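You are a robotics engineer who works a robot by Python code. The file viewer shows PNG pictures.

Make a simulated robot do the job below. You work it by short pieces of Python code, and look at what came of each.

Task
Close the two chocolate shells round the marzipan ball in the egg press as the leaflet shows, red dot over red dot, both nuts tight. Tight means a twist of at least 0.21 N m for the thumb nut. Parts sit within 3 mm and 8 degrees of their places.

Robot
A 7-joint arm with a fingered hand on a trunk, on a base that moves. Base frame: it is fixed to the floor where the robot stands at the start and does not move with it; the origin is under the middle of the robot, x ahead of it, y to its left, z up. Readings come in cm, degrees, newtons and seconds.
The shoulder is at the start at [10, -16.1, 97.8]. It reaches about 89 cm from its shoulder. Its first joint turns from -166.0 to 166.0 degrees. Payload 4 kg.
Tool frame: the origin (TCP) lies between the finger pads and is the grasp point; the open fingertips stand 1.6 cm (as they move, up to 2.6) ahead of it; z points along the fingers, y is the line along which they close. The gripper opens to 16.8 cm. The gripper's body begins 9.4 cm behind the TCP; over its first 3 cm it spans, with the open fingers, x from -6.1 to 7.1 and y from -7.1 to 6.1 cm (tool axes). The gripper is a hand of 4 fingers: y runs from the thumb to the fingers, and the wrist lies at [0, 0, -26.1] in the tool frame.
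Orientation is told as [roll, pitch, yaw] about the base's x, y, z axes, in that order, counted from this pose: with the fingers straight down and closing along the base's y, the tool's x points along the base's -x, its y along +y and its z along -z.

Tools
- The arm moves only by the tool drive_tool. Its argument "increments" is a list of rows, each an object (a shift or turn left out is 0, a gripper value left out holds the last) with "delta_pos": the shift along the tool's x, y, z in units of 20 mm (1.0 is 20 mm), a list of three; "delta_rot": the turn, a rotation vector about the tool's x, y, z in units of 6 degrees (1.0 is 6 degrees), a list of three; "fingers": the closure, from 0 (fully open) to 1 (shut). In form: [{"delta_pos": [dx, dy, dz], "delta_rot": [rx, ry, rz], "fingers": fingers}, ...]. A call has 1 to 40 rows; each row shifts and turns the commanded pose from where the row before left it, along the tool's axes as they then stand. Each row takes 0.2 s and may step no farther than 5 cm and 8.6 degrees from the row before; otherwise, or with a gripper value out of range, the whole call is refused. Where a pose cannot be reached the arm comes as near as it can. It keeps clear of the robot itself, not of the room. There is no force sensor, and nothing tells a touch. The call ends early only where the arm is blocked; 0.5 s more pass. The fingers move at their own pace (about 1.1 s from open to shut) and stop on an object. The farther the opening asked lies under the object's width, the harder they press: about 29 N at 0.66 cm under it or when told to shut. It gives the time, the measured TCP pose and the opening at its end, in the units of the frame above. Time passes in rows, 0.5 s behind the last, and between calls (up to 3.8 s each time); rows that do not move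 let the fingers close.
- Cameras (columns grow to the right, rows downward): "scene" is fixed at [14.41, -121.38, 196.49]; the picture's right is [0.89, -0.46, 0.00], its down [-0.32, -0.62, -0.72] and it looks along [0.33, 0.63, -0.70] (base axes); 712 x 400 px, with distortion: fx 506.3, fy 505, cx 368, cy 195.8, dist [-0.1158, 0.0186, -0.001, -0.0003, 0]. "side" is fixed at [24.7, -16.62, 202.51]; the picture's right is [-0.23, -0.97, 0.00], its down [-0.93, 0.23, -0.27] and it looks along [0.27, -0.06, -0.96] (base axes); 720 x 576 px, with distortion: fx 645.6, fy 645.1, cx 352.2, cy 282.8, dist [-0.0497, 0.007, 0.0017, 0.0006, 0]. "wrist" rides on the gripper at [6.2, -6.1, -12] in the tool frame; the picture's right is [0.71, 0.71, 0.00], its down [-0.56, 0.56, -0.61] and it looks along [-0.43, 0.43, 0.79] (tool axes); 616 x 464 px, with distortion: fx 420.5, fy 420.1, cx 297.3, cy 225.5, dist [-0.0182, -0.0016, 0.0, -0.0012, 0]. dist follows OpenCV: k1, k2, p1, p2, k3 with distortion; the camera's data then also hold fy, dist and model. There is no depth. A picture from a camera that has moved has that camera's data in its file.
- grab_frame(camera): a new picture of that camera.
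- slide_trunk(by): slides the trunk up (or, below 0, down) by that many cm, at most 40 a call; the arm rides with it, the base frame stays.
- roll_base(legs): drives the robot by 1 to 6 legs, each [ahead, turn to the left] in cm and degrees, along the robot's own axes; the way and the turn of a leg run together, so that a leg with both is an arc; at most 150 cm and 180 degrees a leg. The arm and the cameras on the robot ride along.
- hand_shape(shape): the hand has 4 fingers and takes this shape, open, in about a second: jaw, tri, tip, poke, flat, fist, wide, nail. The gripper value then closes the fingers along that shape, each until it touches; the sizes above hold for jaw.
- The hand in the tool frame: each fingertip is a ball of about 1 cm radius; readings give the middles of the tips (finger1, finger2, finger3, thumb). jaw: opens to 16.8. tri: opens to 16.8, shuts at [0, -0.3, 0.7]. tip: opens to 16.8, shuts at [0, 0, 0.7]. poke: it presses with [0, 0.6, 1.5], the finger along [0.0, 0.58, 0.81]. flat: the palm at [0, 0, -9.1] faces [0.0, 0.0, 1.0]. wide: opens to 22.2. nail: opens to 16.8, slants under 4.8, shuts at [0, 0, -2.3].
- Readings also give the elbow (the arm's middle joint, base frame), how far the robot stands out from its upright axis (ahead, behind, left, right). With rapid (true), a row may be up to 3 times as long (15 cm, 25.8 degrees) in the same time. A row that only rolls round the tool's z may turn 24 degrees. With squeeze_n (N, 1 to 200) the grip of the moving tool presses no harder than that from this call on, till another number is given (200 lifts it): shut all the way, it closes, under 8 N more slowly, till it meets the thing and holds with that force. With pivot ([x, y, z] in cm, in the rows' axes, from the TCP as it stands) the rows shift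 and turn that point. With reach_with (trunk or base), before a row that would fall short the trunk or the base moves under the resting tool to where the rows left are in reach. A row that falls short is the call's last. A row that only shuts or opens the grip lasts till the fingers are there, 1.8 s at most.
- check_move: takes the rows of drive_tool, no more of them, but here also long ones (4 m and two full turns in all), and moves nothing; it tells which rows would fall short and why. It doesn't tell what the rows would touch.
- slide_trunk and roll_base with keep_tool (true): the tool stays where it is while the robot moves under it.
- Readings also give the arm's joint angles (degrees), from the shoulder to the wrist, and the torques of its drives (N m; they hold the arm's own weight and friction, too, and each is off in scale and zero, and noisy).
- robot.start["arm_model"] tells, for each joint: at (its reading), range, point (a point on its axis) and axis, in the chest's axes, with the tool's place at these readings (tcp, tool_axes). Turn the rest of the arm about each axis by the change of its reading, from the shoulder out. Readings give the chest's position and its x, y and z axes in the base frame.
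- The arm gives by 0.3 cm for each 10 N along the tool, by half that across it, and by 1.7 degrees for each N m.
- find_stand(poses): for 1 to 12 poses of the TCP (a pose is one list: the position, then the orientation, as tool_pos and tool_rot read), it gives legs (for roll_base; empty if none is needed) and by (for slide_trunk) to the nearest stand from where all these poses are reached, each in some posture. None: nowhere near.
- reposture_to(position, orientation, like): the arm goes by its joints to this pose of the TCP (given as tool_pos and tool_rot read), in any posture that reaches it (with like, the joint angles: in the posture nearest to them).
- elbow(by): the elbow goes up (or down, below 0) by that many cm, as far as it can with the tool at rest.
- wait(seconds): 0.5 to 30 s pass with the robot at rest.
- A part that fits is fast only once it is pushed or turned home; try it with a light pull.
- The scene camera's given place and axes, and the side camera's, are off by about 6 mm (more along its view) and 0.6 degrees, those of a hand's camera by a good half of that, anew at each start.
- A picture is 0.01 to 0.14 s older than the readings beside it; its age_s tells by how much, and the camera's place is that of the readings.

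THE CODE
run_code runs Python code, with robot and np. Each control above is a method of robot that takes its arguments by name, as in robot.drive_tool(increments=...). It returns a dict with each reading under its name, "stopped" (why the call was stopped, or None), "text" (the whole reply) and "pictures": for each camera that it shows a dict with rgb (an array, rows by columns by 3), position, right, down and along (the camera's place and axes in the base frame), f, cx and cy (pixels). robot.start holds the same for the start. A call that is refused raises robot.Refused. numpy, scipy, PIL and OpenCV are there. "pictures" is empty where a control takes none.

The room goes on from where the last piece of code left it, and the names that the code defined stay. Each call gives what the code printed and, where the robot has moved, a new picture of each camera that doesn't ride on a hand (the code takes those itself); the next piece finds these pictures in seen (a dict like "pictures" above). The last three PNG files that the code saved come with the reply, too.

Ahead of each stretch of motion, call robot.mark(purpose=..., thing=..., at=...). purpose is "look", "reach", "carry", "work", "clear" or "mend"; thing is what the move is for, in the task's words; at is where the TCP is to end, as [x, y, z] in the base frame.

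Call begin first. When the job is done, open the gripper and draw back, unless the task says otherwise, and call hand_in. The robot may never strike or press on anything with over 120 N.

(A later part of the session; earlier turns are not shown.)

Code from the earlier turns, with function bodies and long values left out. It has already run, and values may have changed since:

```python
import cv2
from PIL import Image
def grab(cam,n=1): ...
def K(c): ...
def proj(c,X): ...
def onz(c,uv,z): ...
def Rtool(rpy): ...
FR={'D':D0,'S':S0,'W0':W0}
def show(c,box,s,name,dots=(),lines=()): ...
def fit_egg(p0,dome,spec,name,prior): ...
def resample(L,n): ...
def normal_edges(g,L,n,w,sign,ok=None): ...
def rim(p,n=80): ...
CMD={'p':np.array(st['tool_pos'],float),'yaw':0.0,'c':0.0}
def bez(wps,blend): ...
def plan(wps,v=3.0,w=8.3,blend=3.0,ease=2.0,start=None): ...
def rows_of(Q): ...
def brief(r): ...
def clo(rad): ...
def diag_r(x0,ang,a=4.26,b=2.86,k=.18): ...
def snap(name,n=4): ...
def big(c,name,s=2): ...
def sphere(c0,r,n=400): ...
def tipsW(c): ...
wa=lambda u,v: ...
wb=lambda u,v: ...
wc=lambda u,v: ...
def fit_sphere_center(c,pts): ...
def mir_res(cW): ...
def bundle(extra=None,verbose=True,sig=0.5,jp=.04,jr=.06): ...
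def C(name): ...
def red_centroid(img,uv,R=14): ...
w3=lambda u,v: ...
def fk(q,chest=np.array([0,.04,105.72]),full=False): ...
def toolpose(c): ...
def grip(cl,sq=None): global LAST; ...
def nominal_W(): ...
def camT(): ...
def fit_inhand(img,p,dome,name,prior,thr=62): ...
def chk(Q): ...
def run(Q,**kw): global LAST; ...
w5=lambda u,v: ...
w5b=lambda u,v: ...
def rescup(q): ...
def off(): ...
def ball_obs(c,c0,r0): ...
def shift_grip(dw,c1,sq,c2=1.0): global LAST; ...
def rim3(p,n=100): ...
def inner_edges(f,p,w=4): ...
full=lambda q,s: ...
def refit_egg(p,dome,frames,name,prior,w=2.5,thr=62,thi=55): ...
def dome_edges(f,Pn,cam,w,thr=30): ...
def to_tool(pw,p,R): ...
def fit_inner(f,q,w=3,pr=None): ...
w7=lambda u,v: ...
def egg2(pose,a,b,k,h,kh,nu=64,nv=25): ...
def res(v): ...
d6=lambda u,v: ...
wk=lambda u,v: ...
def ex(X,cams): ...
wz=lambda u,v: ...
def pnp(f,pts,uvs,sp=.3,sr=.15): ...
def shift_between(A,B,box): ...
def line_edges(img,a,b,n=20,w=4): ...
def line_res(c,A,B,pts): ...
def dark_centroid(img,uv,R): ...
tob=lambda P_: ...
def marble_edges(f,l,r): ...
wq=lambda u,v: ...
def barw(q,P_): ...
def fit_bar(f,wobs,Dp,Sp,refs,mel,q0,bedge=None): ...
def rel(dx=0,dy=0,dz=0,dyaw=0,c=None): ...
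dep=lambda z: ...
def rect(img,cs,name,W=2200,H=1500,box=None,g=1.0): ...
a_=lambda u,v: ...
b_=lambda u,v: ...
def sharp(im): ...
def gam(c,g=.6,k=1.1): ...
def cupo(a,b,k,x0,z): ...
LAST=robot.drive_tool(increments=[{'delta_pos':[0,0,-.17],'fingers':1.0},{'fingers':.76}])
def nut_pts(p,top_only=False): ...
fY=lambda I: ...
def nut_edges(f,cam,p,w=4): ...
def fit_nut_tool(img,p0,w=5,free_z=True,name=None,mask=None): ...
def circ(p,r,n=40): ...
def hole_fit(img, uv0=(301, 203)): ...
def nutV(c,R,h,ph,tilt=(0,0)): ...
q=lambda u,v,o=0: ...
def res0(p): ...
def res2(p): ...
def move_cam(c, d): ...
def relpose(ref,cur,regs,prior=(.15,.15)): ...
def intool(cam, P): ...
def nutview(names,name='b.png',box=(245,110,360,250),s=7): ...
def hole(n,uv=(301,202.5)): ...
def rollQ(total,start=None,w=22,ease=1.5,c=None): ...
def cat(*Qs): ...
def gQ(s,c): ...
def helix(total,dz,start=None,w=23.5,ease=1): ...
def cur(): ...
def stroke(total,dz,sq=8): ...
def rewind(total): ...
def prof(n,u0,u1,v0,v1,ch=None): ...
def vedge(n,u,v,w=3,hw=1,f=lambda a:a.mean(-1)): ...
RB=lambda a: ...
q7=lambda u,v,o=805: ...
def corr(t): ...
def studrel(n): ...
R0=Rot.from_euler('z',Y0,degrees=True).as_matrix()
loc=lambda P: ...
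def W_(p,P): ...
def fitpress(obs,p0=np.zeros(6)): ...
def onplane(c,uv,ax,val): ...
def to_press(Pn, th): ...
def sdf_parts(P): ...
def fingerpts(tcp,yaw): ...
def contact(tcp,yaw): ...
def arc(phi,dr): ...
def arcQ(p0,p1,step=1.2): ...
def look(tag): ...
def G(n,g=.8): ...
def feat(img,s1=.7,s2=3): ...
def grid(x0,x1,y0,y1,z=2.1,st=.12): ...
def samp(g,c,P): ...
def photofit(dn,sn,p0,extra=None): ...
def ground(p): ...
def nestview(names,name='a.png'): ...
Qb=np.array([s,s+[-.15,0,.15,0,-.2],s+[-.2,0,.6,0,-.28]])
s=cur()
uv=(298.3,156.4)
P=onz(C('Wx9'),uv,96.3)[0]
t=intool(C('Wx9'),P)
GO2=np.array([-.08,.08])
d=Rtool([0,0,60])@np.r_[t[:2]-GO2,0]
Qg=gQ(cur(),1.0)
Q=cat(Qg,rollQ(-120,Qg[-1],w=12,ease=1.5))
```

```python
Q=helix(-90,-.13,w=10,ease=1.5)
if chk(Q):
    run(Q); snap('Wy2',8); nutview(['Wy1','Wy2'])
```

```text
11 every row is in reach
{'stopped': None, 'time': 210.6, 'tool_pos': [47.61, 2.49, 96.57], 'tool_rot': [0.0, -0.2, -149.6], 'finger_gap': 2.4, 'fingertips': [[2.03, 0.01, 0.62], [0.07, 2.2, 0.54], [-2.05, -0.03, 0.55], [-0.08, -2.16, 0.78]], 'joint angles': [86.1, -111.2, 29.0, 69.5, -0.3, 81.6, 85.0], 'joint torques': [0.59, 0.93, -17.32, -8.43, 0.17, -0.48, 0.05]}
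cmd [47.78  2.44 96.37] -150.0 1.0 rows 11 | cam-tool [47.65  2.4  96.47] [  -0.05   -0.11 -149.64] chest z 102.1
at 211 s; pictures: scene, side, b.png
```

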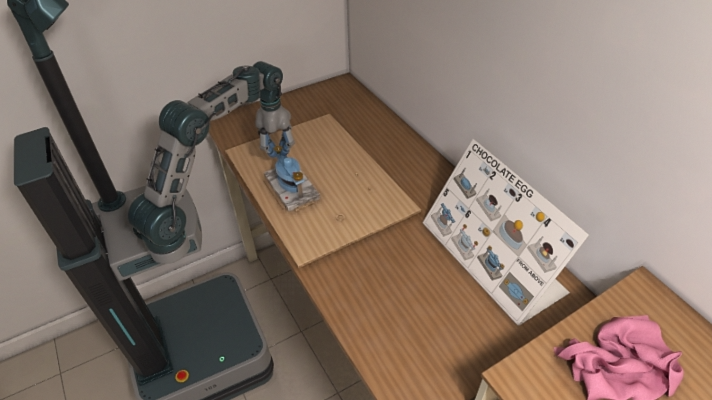

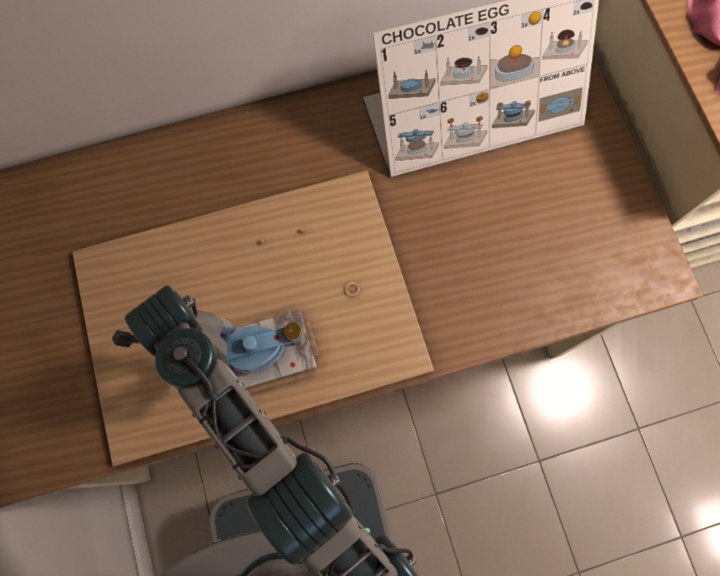

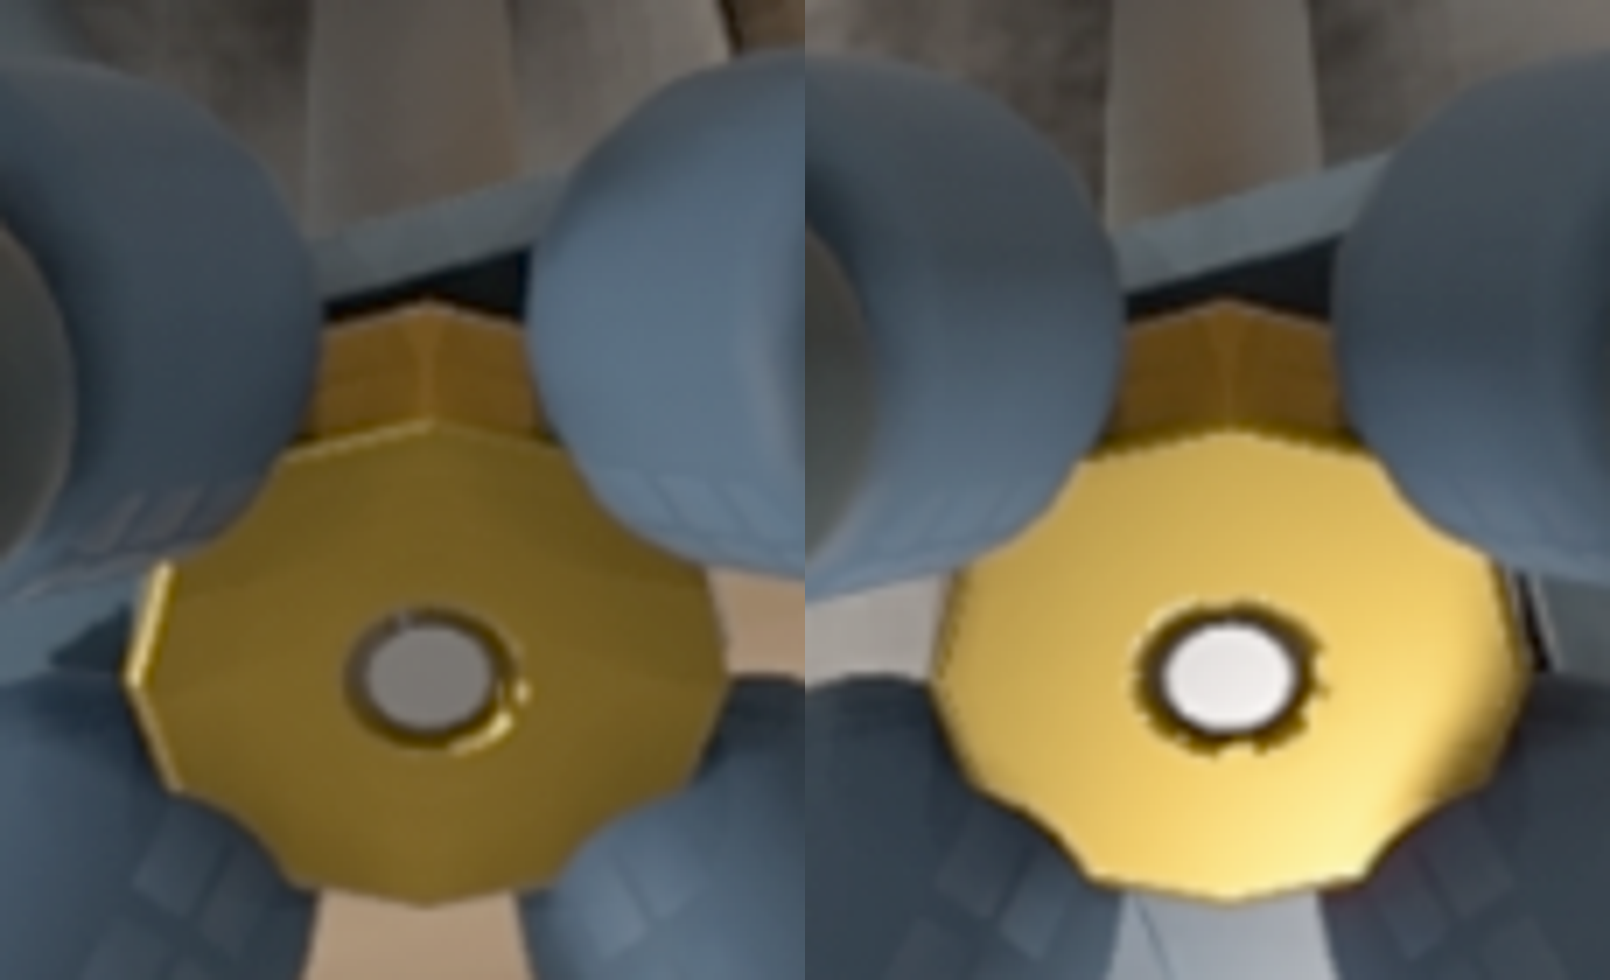

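```python
for k,(a,dz) in enumerate(((-30,-.12),(-22,-.03))):
    Q=helix(a,dz,w=9,ease=.7)
    if not chk(Q): break
    run(Q); snap('Wy3%d'%k,6)
    if LAST['joint torques'][6]>.14: break
nutview(['Wy2',list(FR)[-1]])
```

```text
5 every row is in reach
{'stopped': None, 'time': 212.2, 'tool_pos': [47.63, 2.52, 96.54], 'tool_rot': [0.1, -0.2, -179.3], 'finger_gap': 2.4, 'fingertips': [[2.03, 0.01, 0.62], [0.07, 2.2, 0.54], [-2.05, -0.03, 0.55], [-0.08, -2.16, 0.78]], 'joint angles': [86.0, -111.3, 29.1, 69.5, 0.4, 81.6, 114.3], 'joint torques': [-0.82, -0.25, -16.25, -7.33, 0.06, -0.34, 0.04]}
cmd [47.78  2.44 96.25] -180.0 1.0 rows 5 | cam-tool [47.55  2.45 96.48] [   0.14   -0.26 -179.32] chest z 102.11
4 every row is in reach
{'stopped': None, 'time': 213.5, 'tool_pos': [47.64, 2.52, 96.53], 'tool_rot': [0.0, -0.2, 158.9], 'finger_gap': 2.36, 'fingertips': [[2.03, 0.01, 0.62], [0.07, 2.2, 0.54], [-2.05, -0.03, 0.55], [-0.08, -2.16, 0.78]], 'joint angles': [87.6, -112.4, 30.2, 67.7, -0.7, 82.2, 136.6], 'joint torques': [-0.44, 0.11, -16.14, -6.97, 0.09, -0.23, 0.15]}
cmd [47.78  2.44 96.22] -202.0 1.0 rows 4 | cam-tool [47.52  2.47 96.43] [ -0.02  -0.31 158.92] chest z 102.08
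at 214 s; pictures: scene, side, b.png
```

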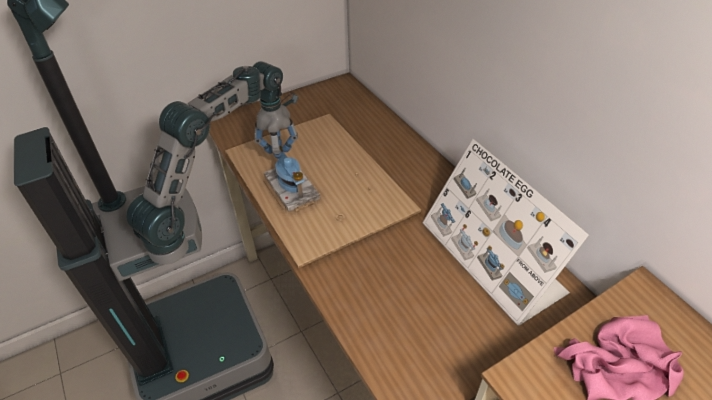

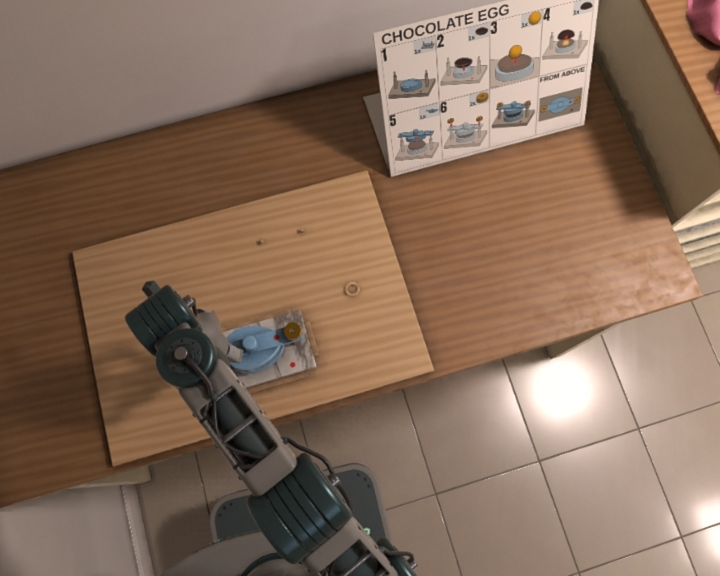

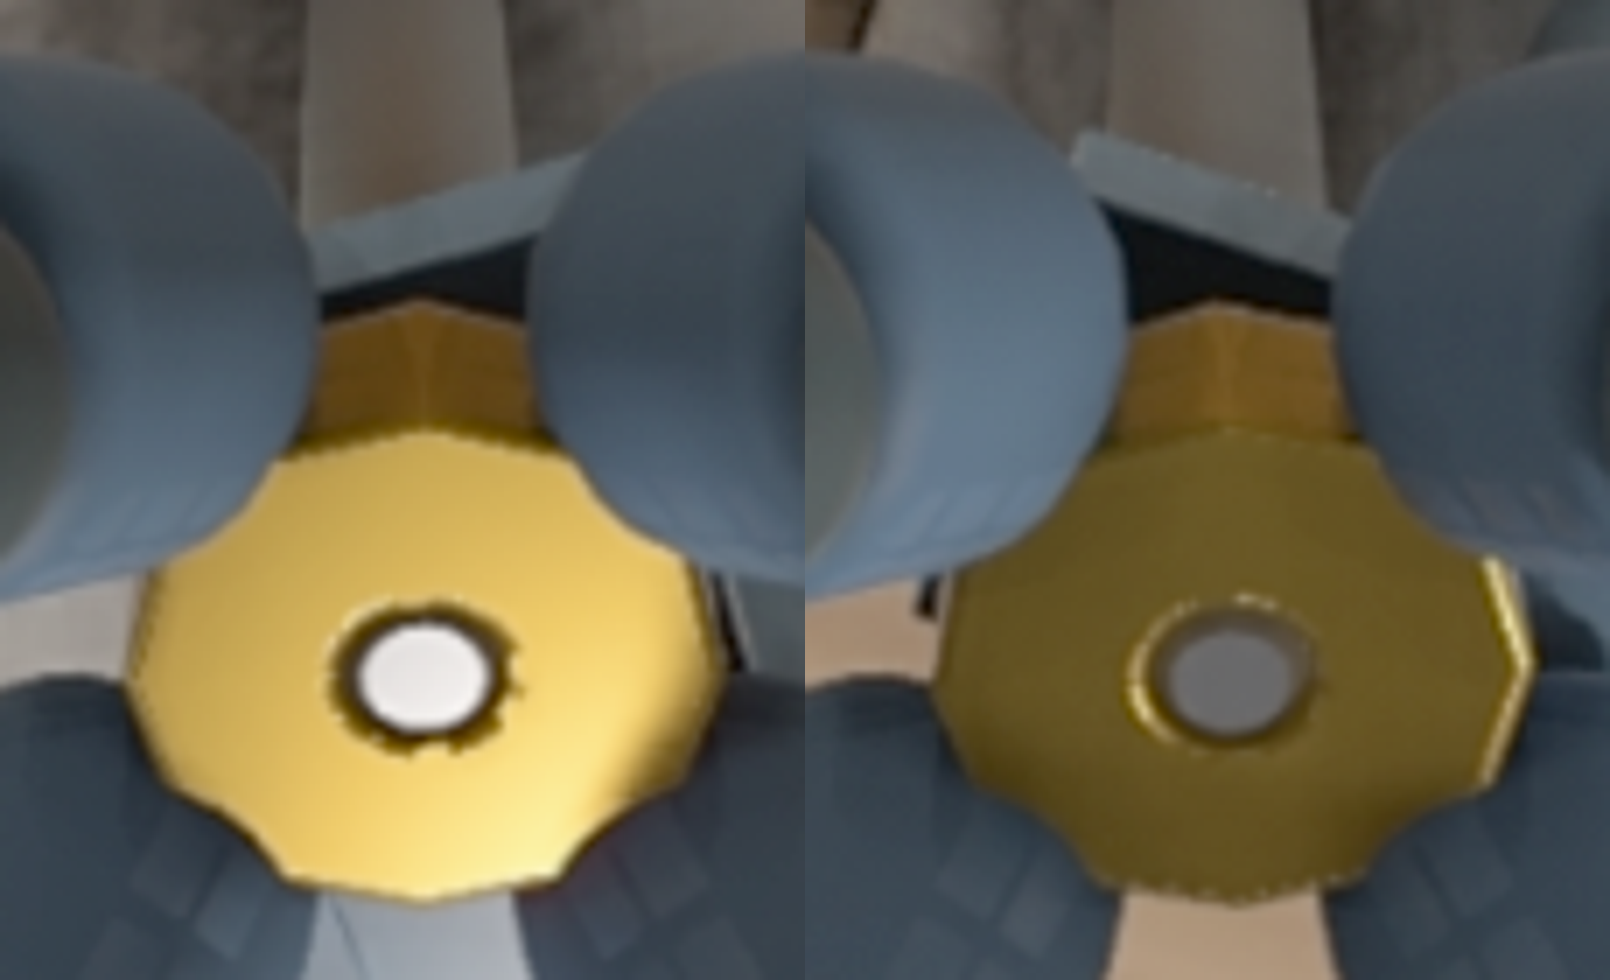

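```python
for k,a in enumerate((-13,-9)):
    Q=rollQ(a,w=5,ease=.5)
    if not chk(Q): break
    run(Q); snap('Wy4%d'%k,6)
    if LAST['joint torques'][6]>.38: break
nutview(['Wy31',list(FR)[-1]])
```

```text
4 every row is in reach
{'stopped': None, 'time': 215.7, 'tool_pos': [47.57, 2.49, 96.39], 'tool_rot': [-0.3, -0.1, 146.3], 'finger_gap': 2.37, 'fingertips': [[2.17, -0.06, 0.63], [0.0, 2.06, 0.65], [-2.05, -0.03, 0.55], [-0.08, -2.16, 0.78]], 'joint angles': [87.8, -112.4, 29.9, 68.3, -1.4, 81.6, 149.6], 'joint torques': [-0.05, 0.55, -13.48, -5.15, 0.32, 0.41, 0.45]}
cmd [47.78  2.44 96.22] -215.0 1.0 rows 4 | cam-tool [47.64  2.48 96.52] [ -0.29  -0.14 146.27] chest z 102.09
at 216 s; pictures: scene, side, b.png
```

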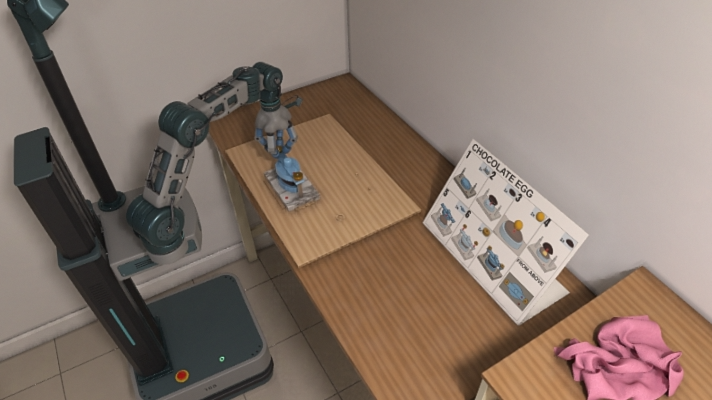

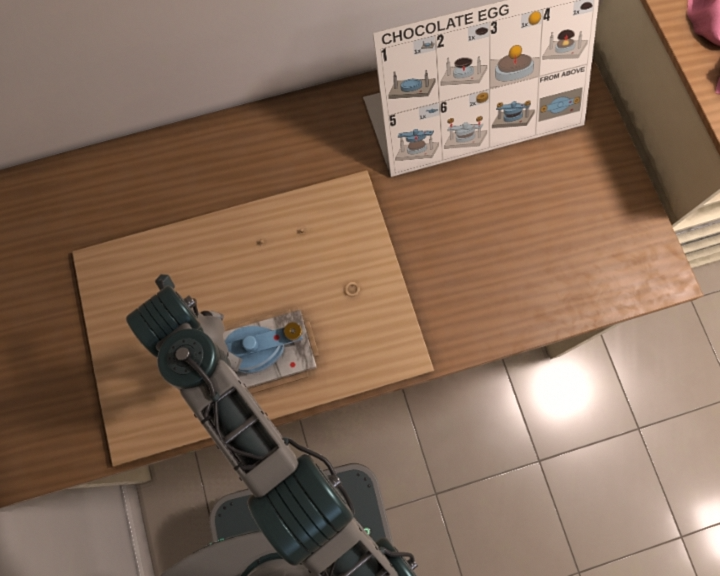

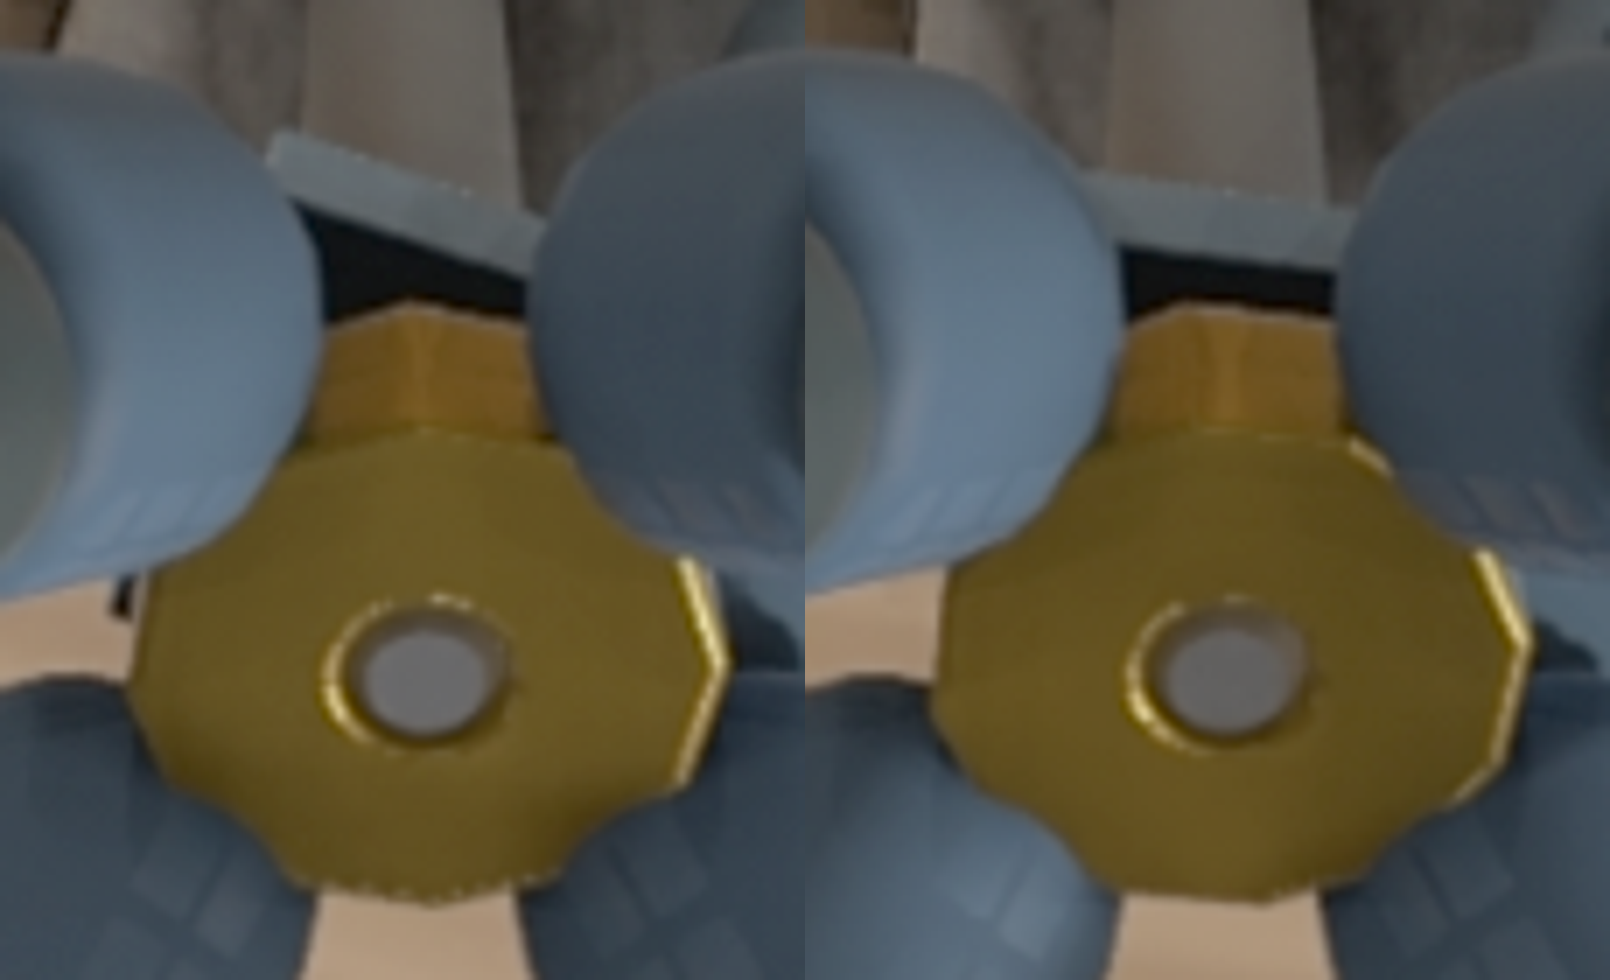

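```python
s=cur(); Qb=np.array([s,s+[0,0,.15,0,-.26]])
s1=Qb[-1]
Q=cat(Qb,plan([[47.75,2.44,101.5,s[3],.68],[45.5,4.5,109,s[3]+10,.4]],v=2.2,blend=2,start=s1))
print(np.round(Q,1))
if chk(Q):
    robot.mark(purpose='clear',thing='thumb nut',at=[45.5,4.5,109.2])
    run(Q); look('10')
```

```text
[[  47.8    2.4   96.2 -215.     1. ]
 [  47.8    2.4   96.4 -215.     0.7]
 [  47.8    2.4   96.9 -215.     0.7]
 [  47.8    2.4   98.6 -215.     0.7]
 [  47.7    2.5  100.8 -214.7    0.7]
 [  47.3    2.8  102.9 -213.1    0.6]
 [  46.7    3.4  104.9 -210.4    0.6]
 [  46.1    3.9  107.  -207.7    0.5]
 [  45.7    4.4  108.5 -205.7    0.4]
 [  45.5    4.5  109.  -205.     0.4]]
9 every row is in reach
{'stopped': None, 'time': 218.2, 'tool_pos': [45.24, 4.64, 109.23], 'tool_rot': [-0.3, -0.3, 155.1], 'finger_gap': 10.03, 'fingertips': [[6.0, -0.05, 0.62], [-0.01, 5.84, 0.71], [-6.0, -0.05, 0.68], [-0.02, -5.99, 0.74]], 'joint angles': [44.8, -75.7, 0.4, 82.8, 2.9, 96.6, 142.8], 'joint torques': [-0.03, 0.23, -8.55, -6.37, 0.12, -0.02, -0.07]}
cmd [ 45.5   4.5 109. ] -205.0 0.4 rows 9 | cam-tool [ 45.31   4.54 109.15] [ -0.35  -0.18 155.17] chest z 102.04
tilt (np.float64(26.87910167498596), np.float64(0.0), array([276.71, 336.92]))
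at 218 s; pictures: scene, side, a.png, b.png, c.png
```

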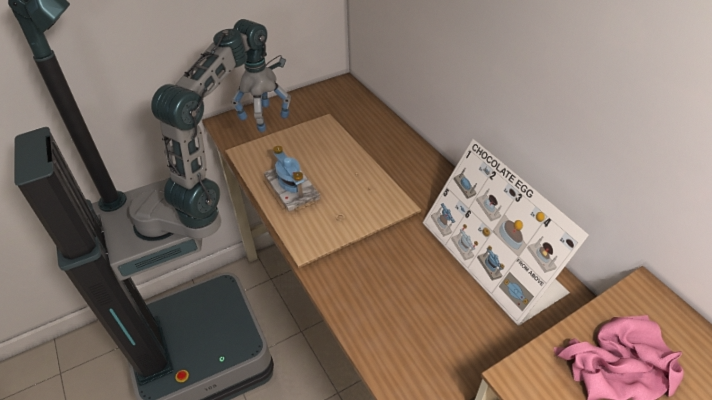

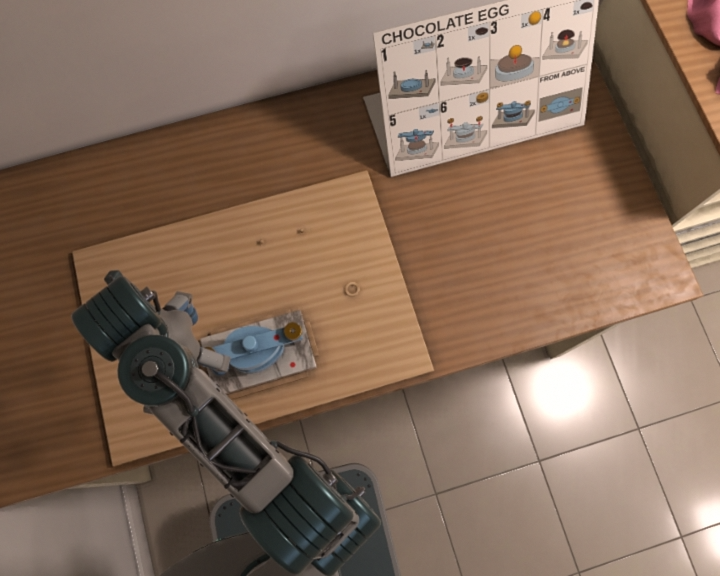

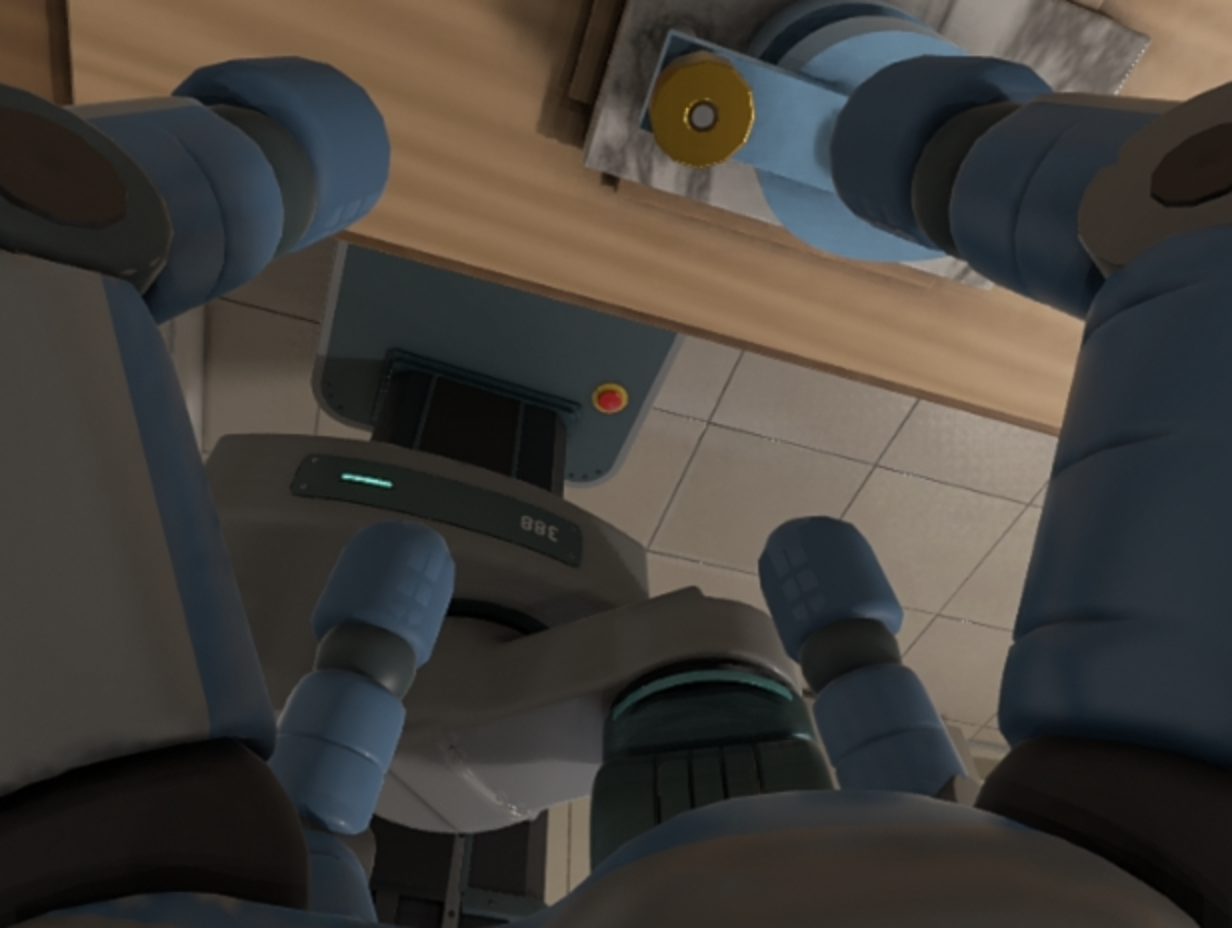

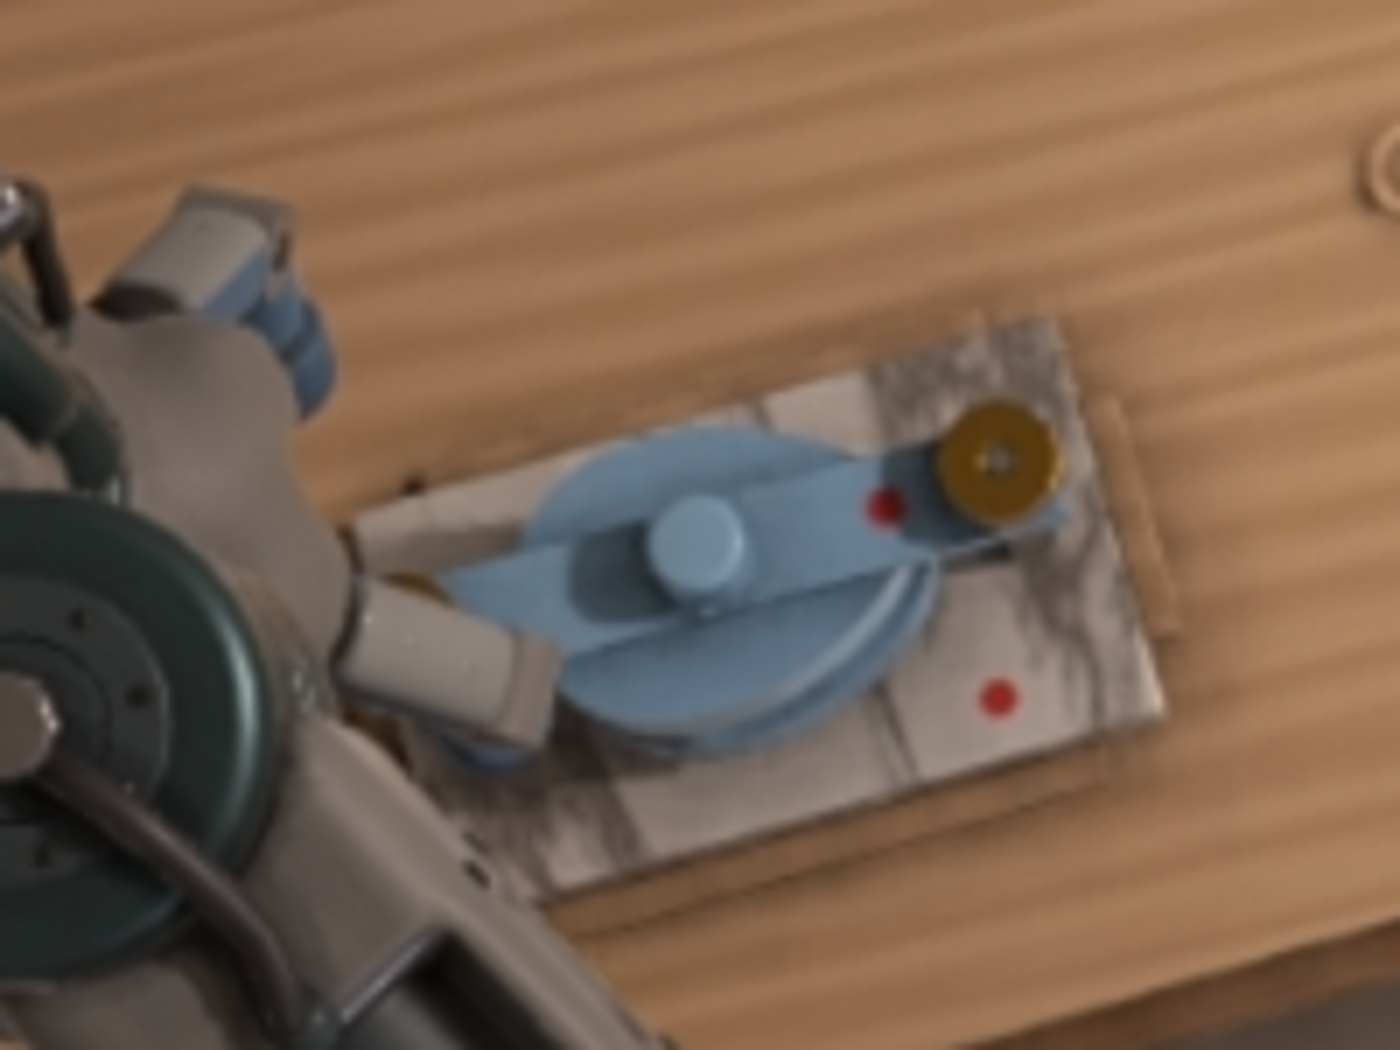

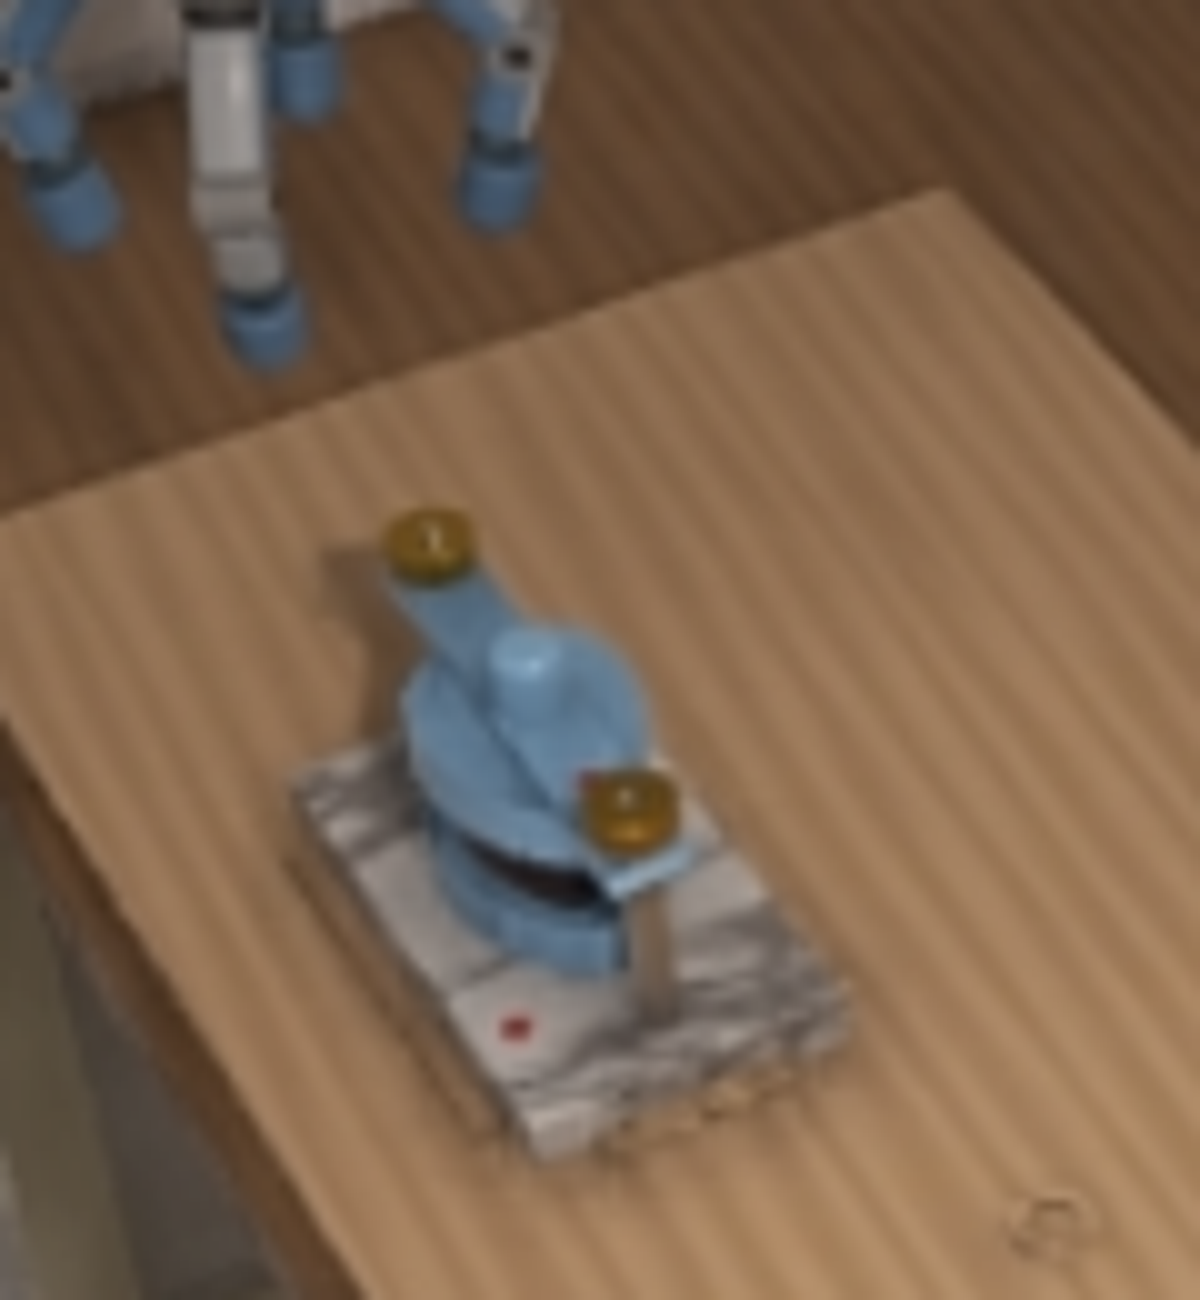

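```python
def ortho(n,cen,z,half,res=600,g=.6):
    a=np.linspace(-half,half,res); U,V=np.meshgrid(a,a)
    P=np.array(cen+[z])+np.c_[-V.ravel(),-U.ravel(),0*U.ravel()]@R0.T
    uv=proj(C(n),P).astype(np.float32)
    im=cv2.remap(G(n,g)['rgb'],uv[:,0].reshape(res,res),uv[:,1].reshape(res,res),cv2.INTER_CUBIC); cv2.putText(im,n,(5,20),0,.7,(255,255,255),2); return im
snap('Wz',12); sc=grab('scene',16); FR['Sz']=dict(sc,kind='S')
row1=[ortho(n,c,z,2.4,400) for n,c,z in(('Wn16',[48.25,-12.3],96.27),('Wn17',[48.25,-12.3],96.27),('Wx6',[48.85,-12.3],96.55),('Wx8',[48.4,-12.4],96.27))]
row2=[ortho(n,c,z,2.4,400) for n,c,z in(('Wy31',[47.55,2.45],96.27),('Wy40',[47.55,2.45],96.27),('Wz',[47.55,2.4],96.27),('Wx9',[47.6,2.4],96.3))]
Image.fromarray(np.vstack([np.hstack(row1),np.hstack(row2)])).save('a.png')
A=show(G('Wx0',.5),(0,55,170,135),8,None); B=show(G('Wn8',.5),(80,45,250,125),8,None)
Image.fromarray(np.vstack([A,B])).save('b.png')
big(FR['Wy40'],'c.png')
```

```text
at 218 s; pictures: a.png, b.png, c.png
```

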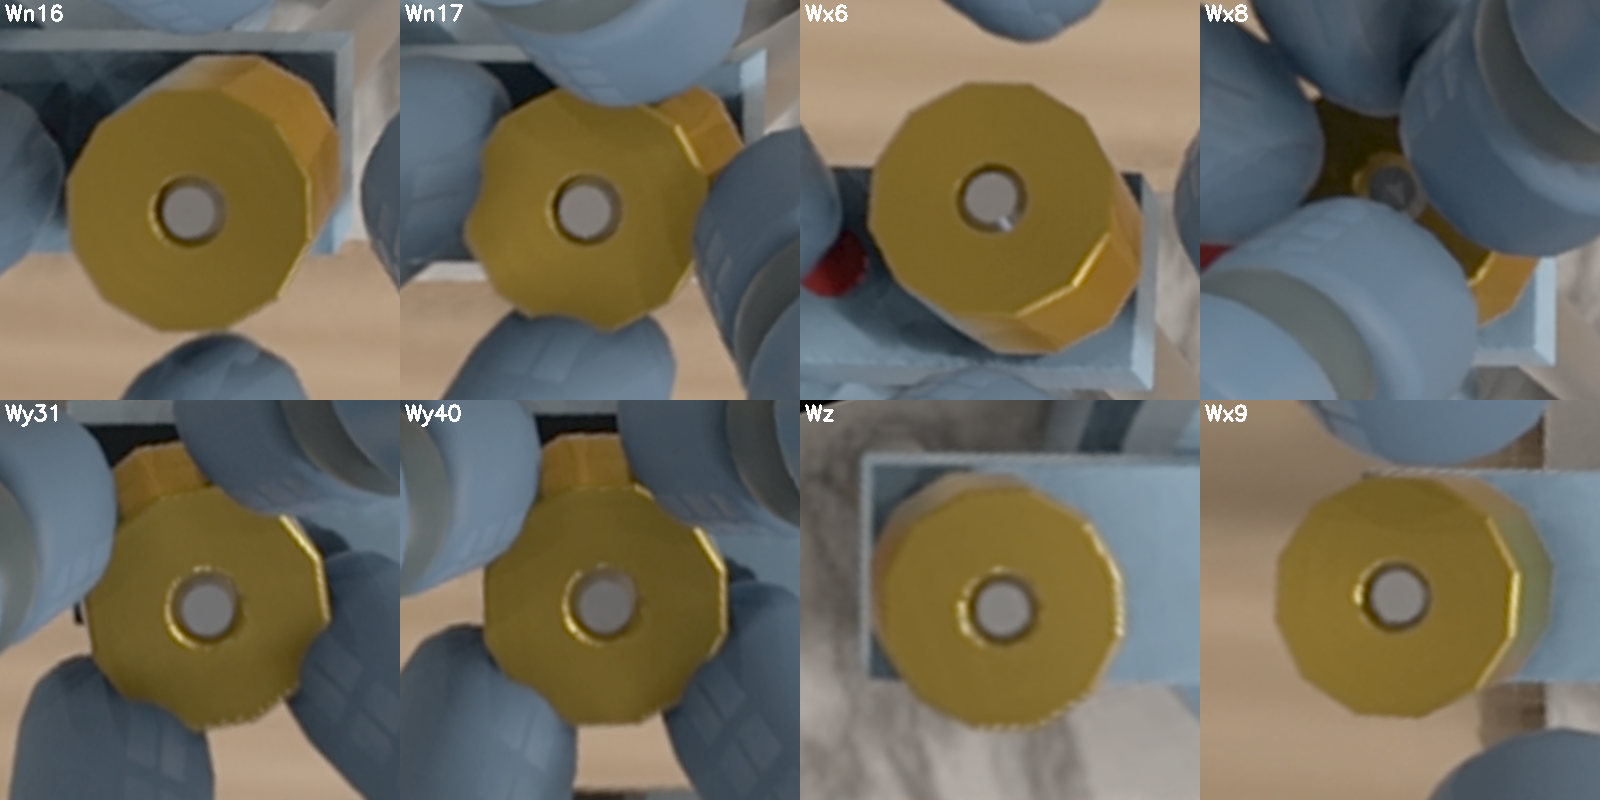

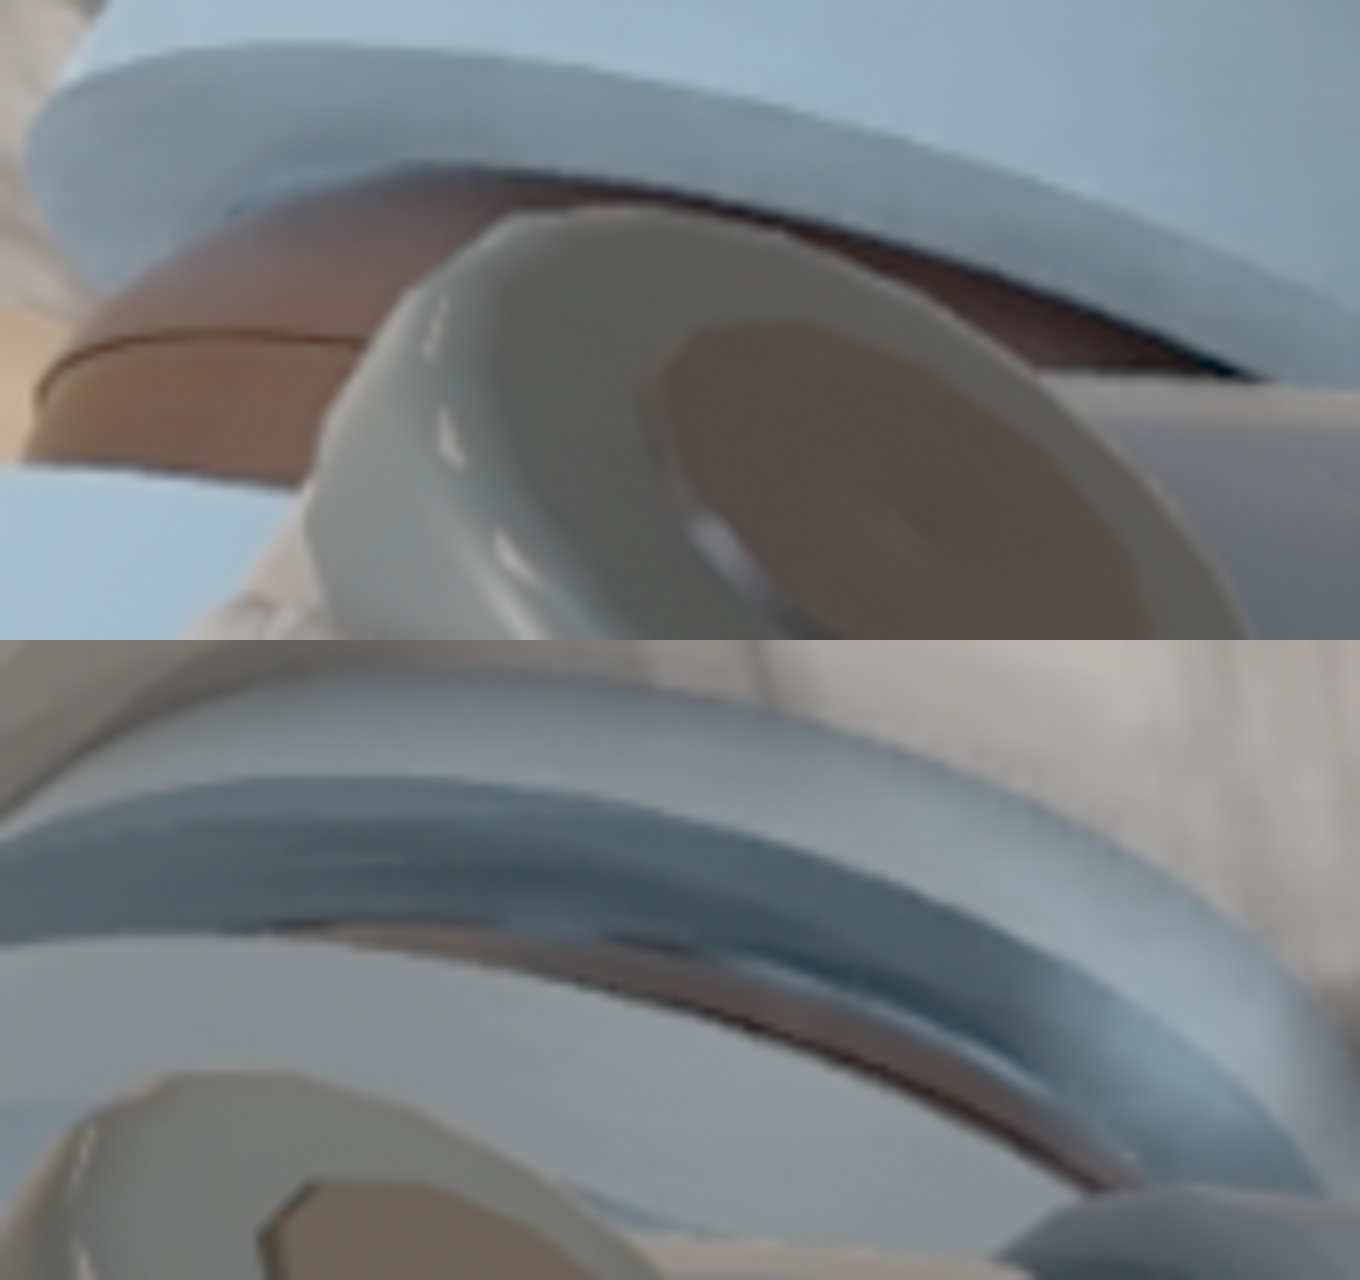

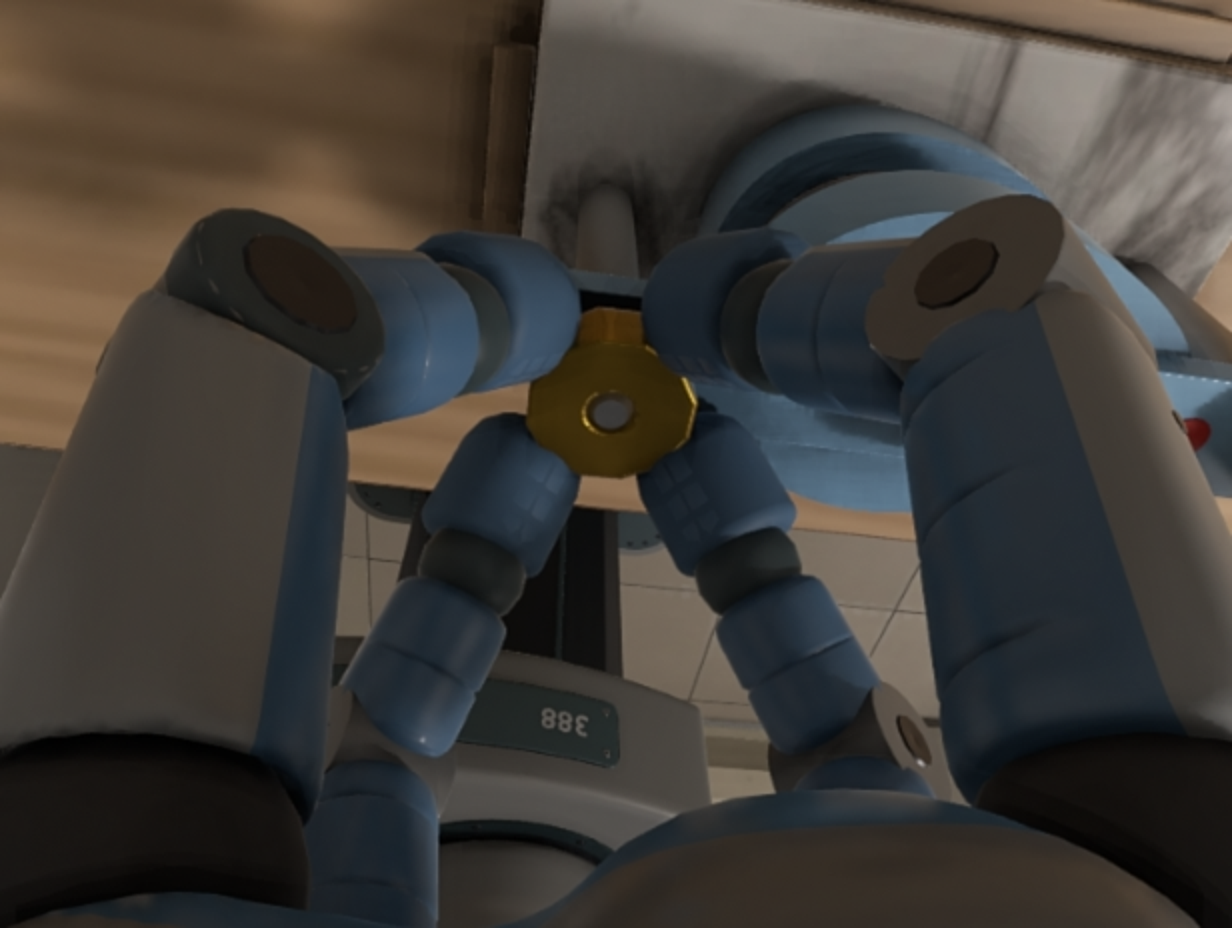

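Request:
hand_in()

```text
Handed in.
```

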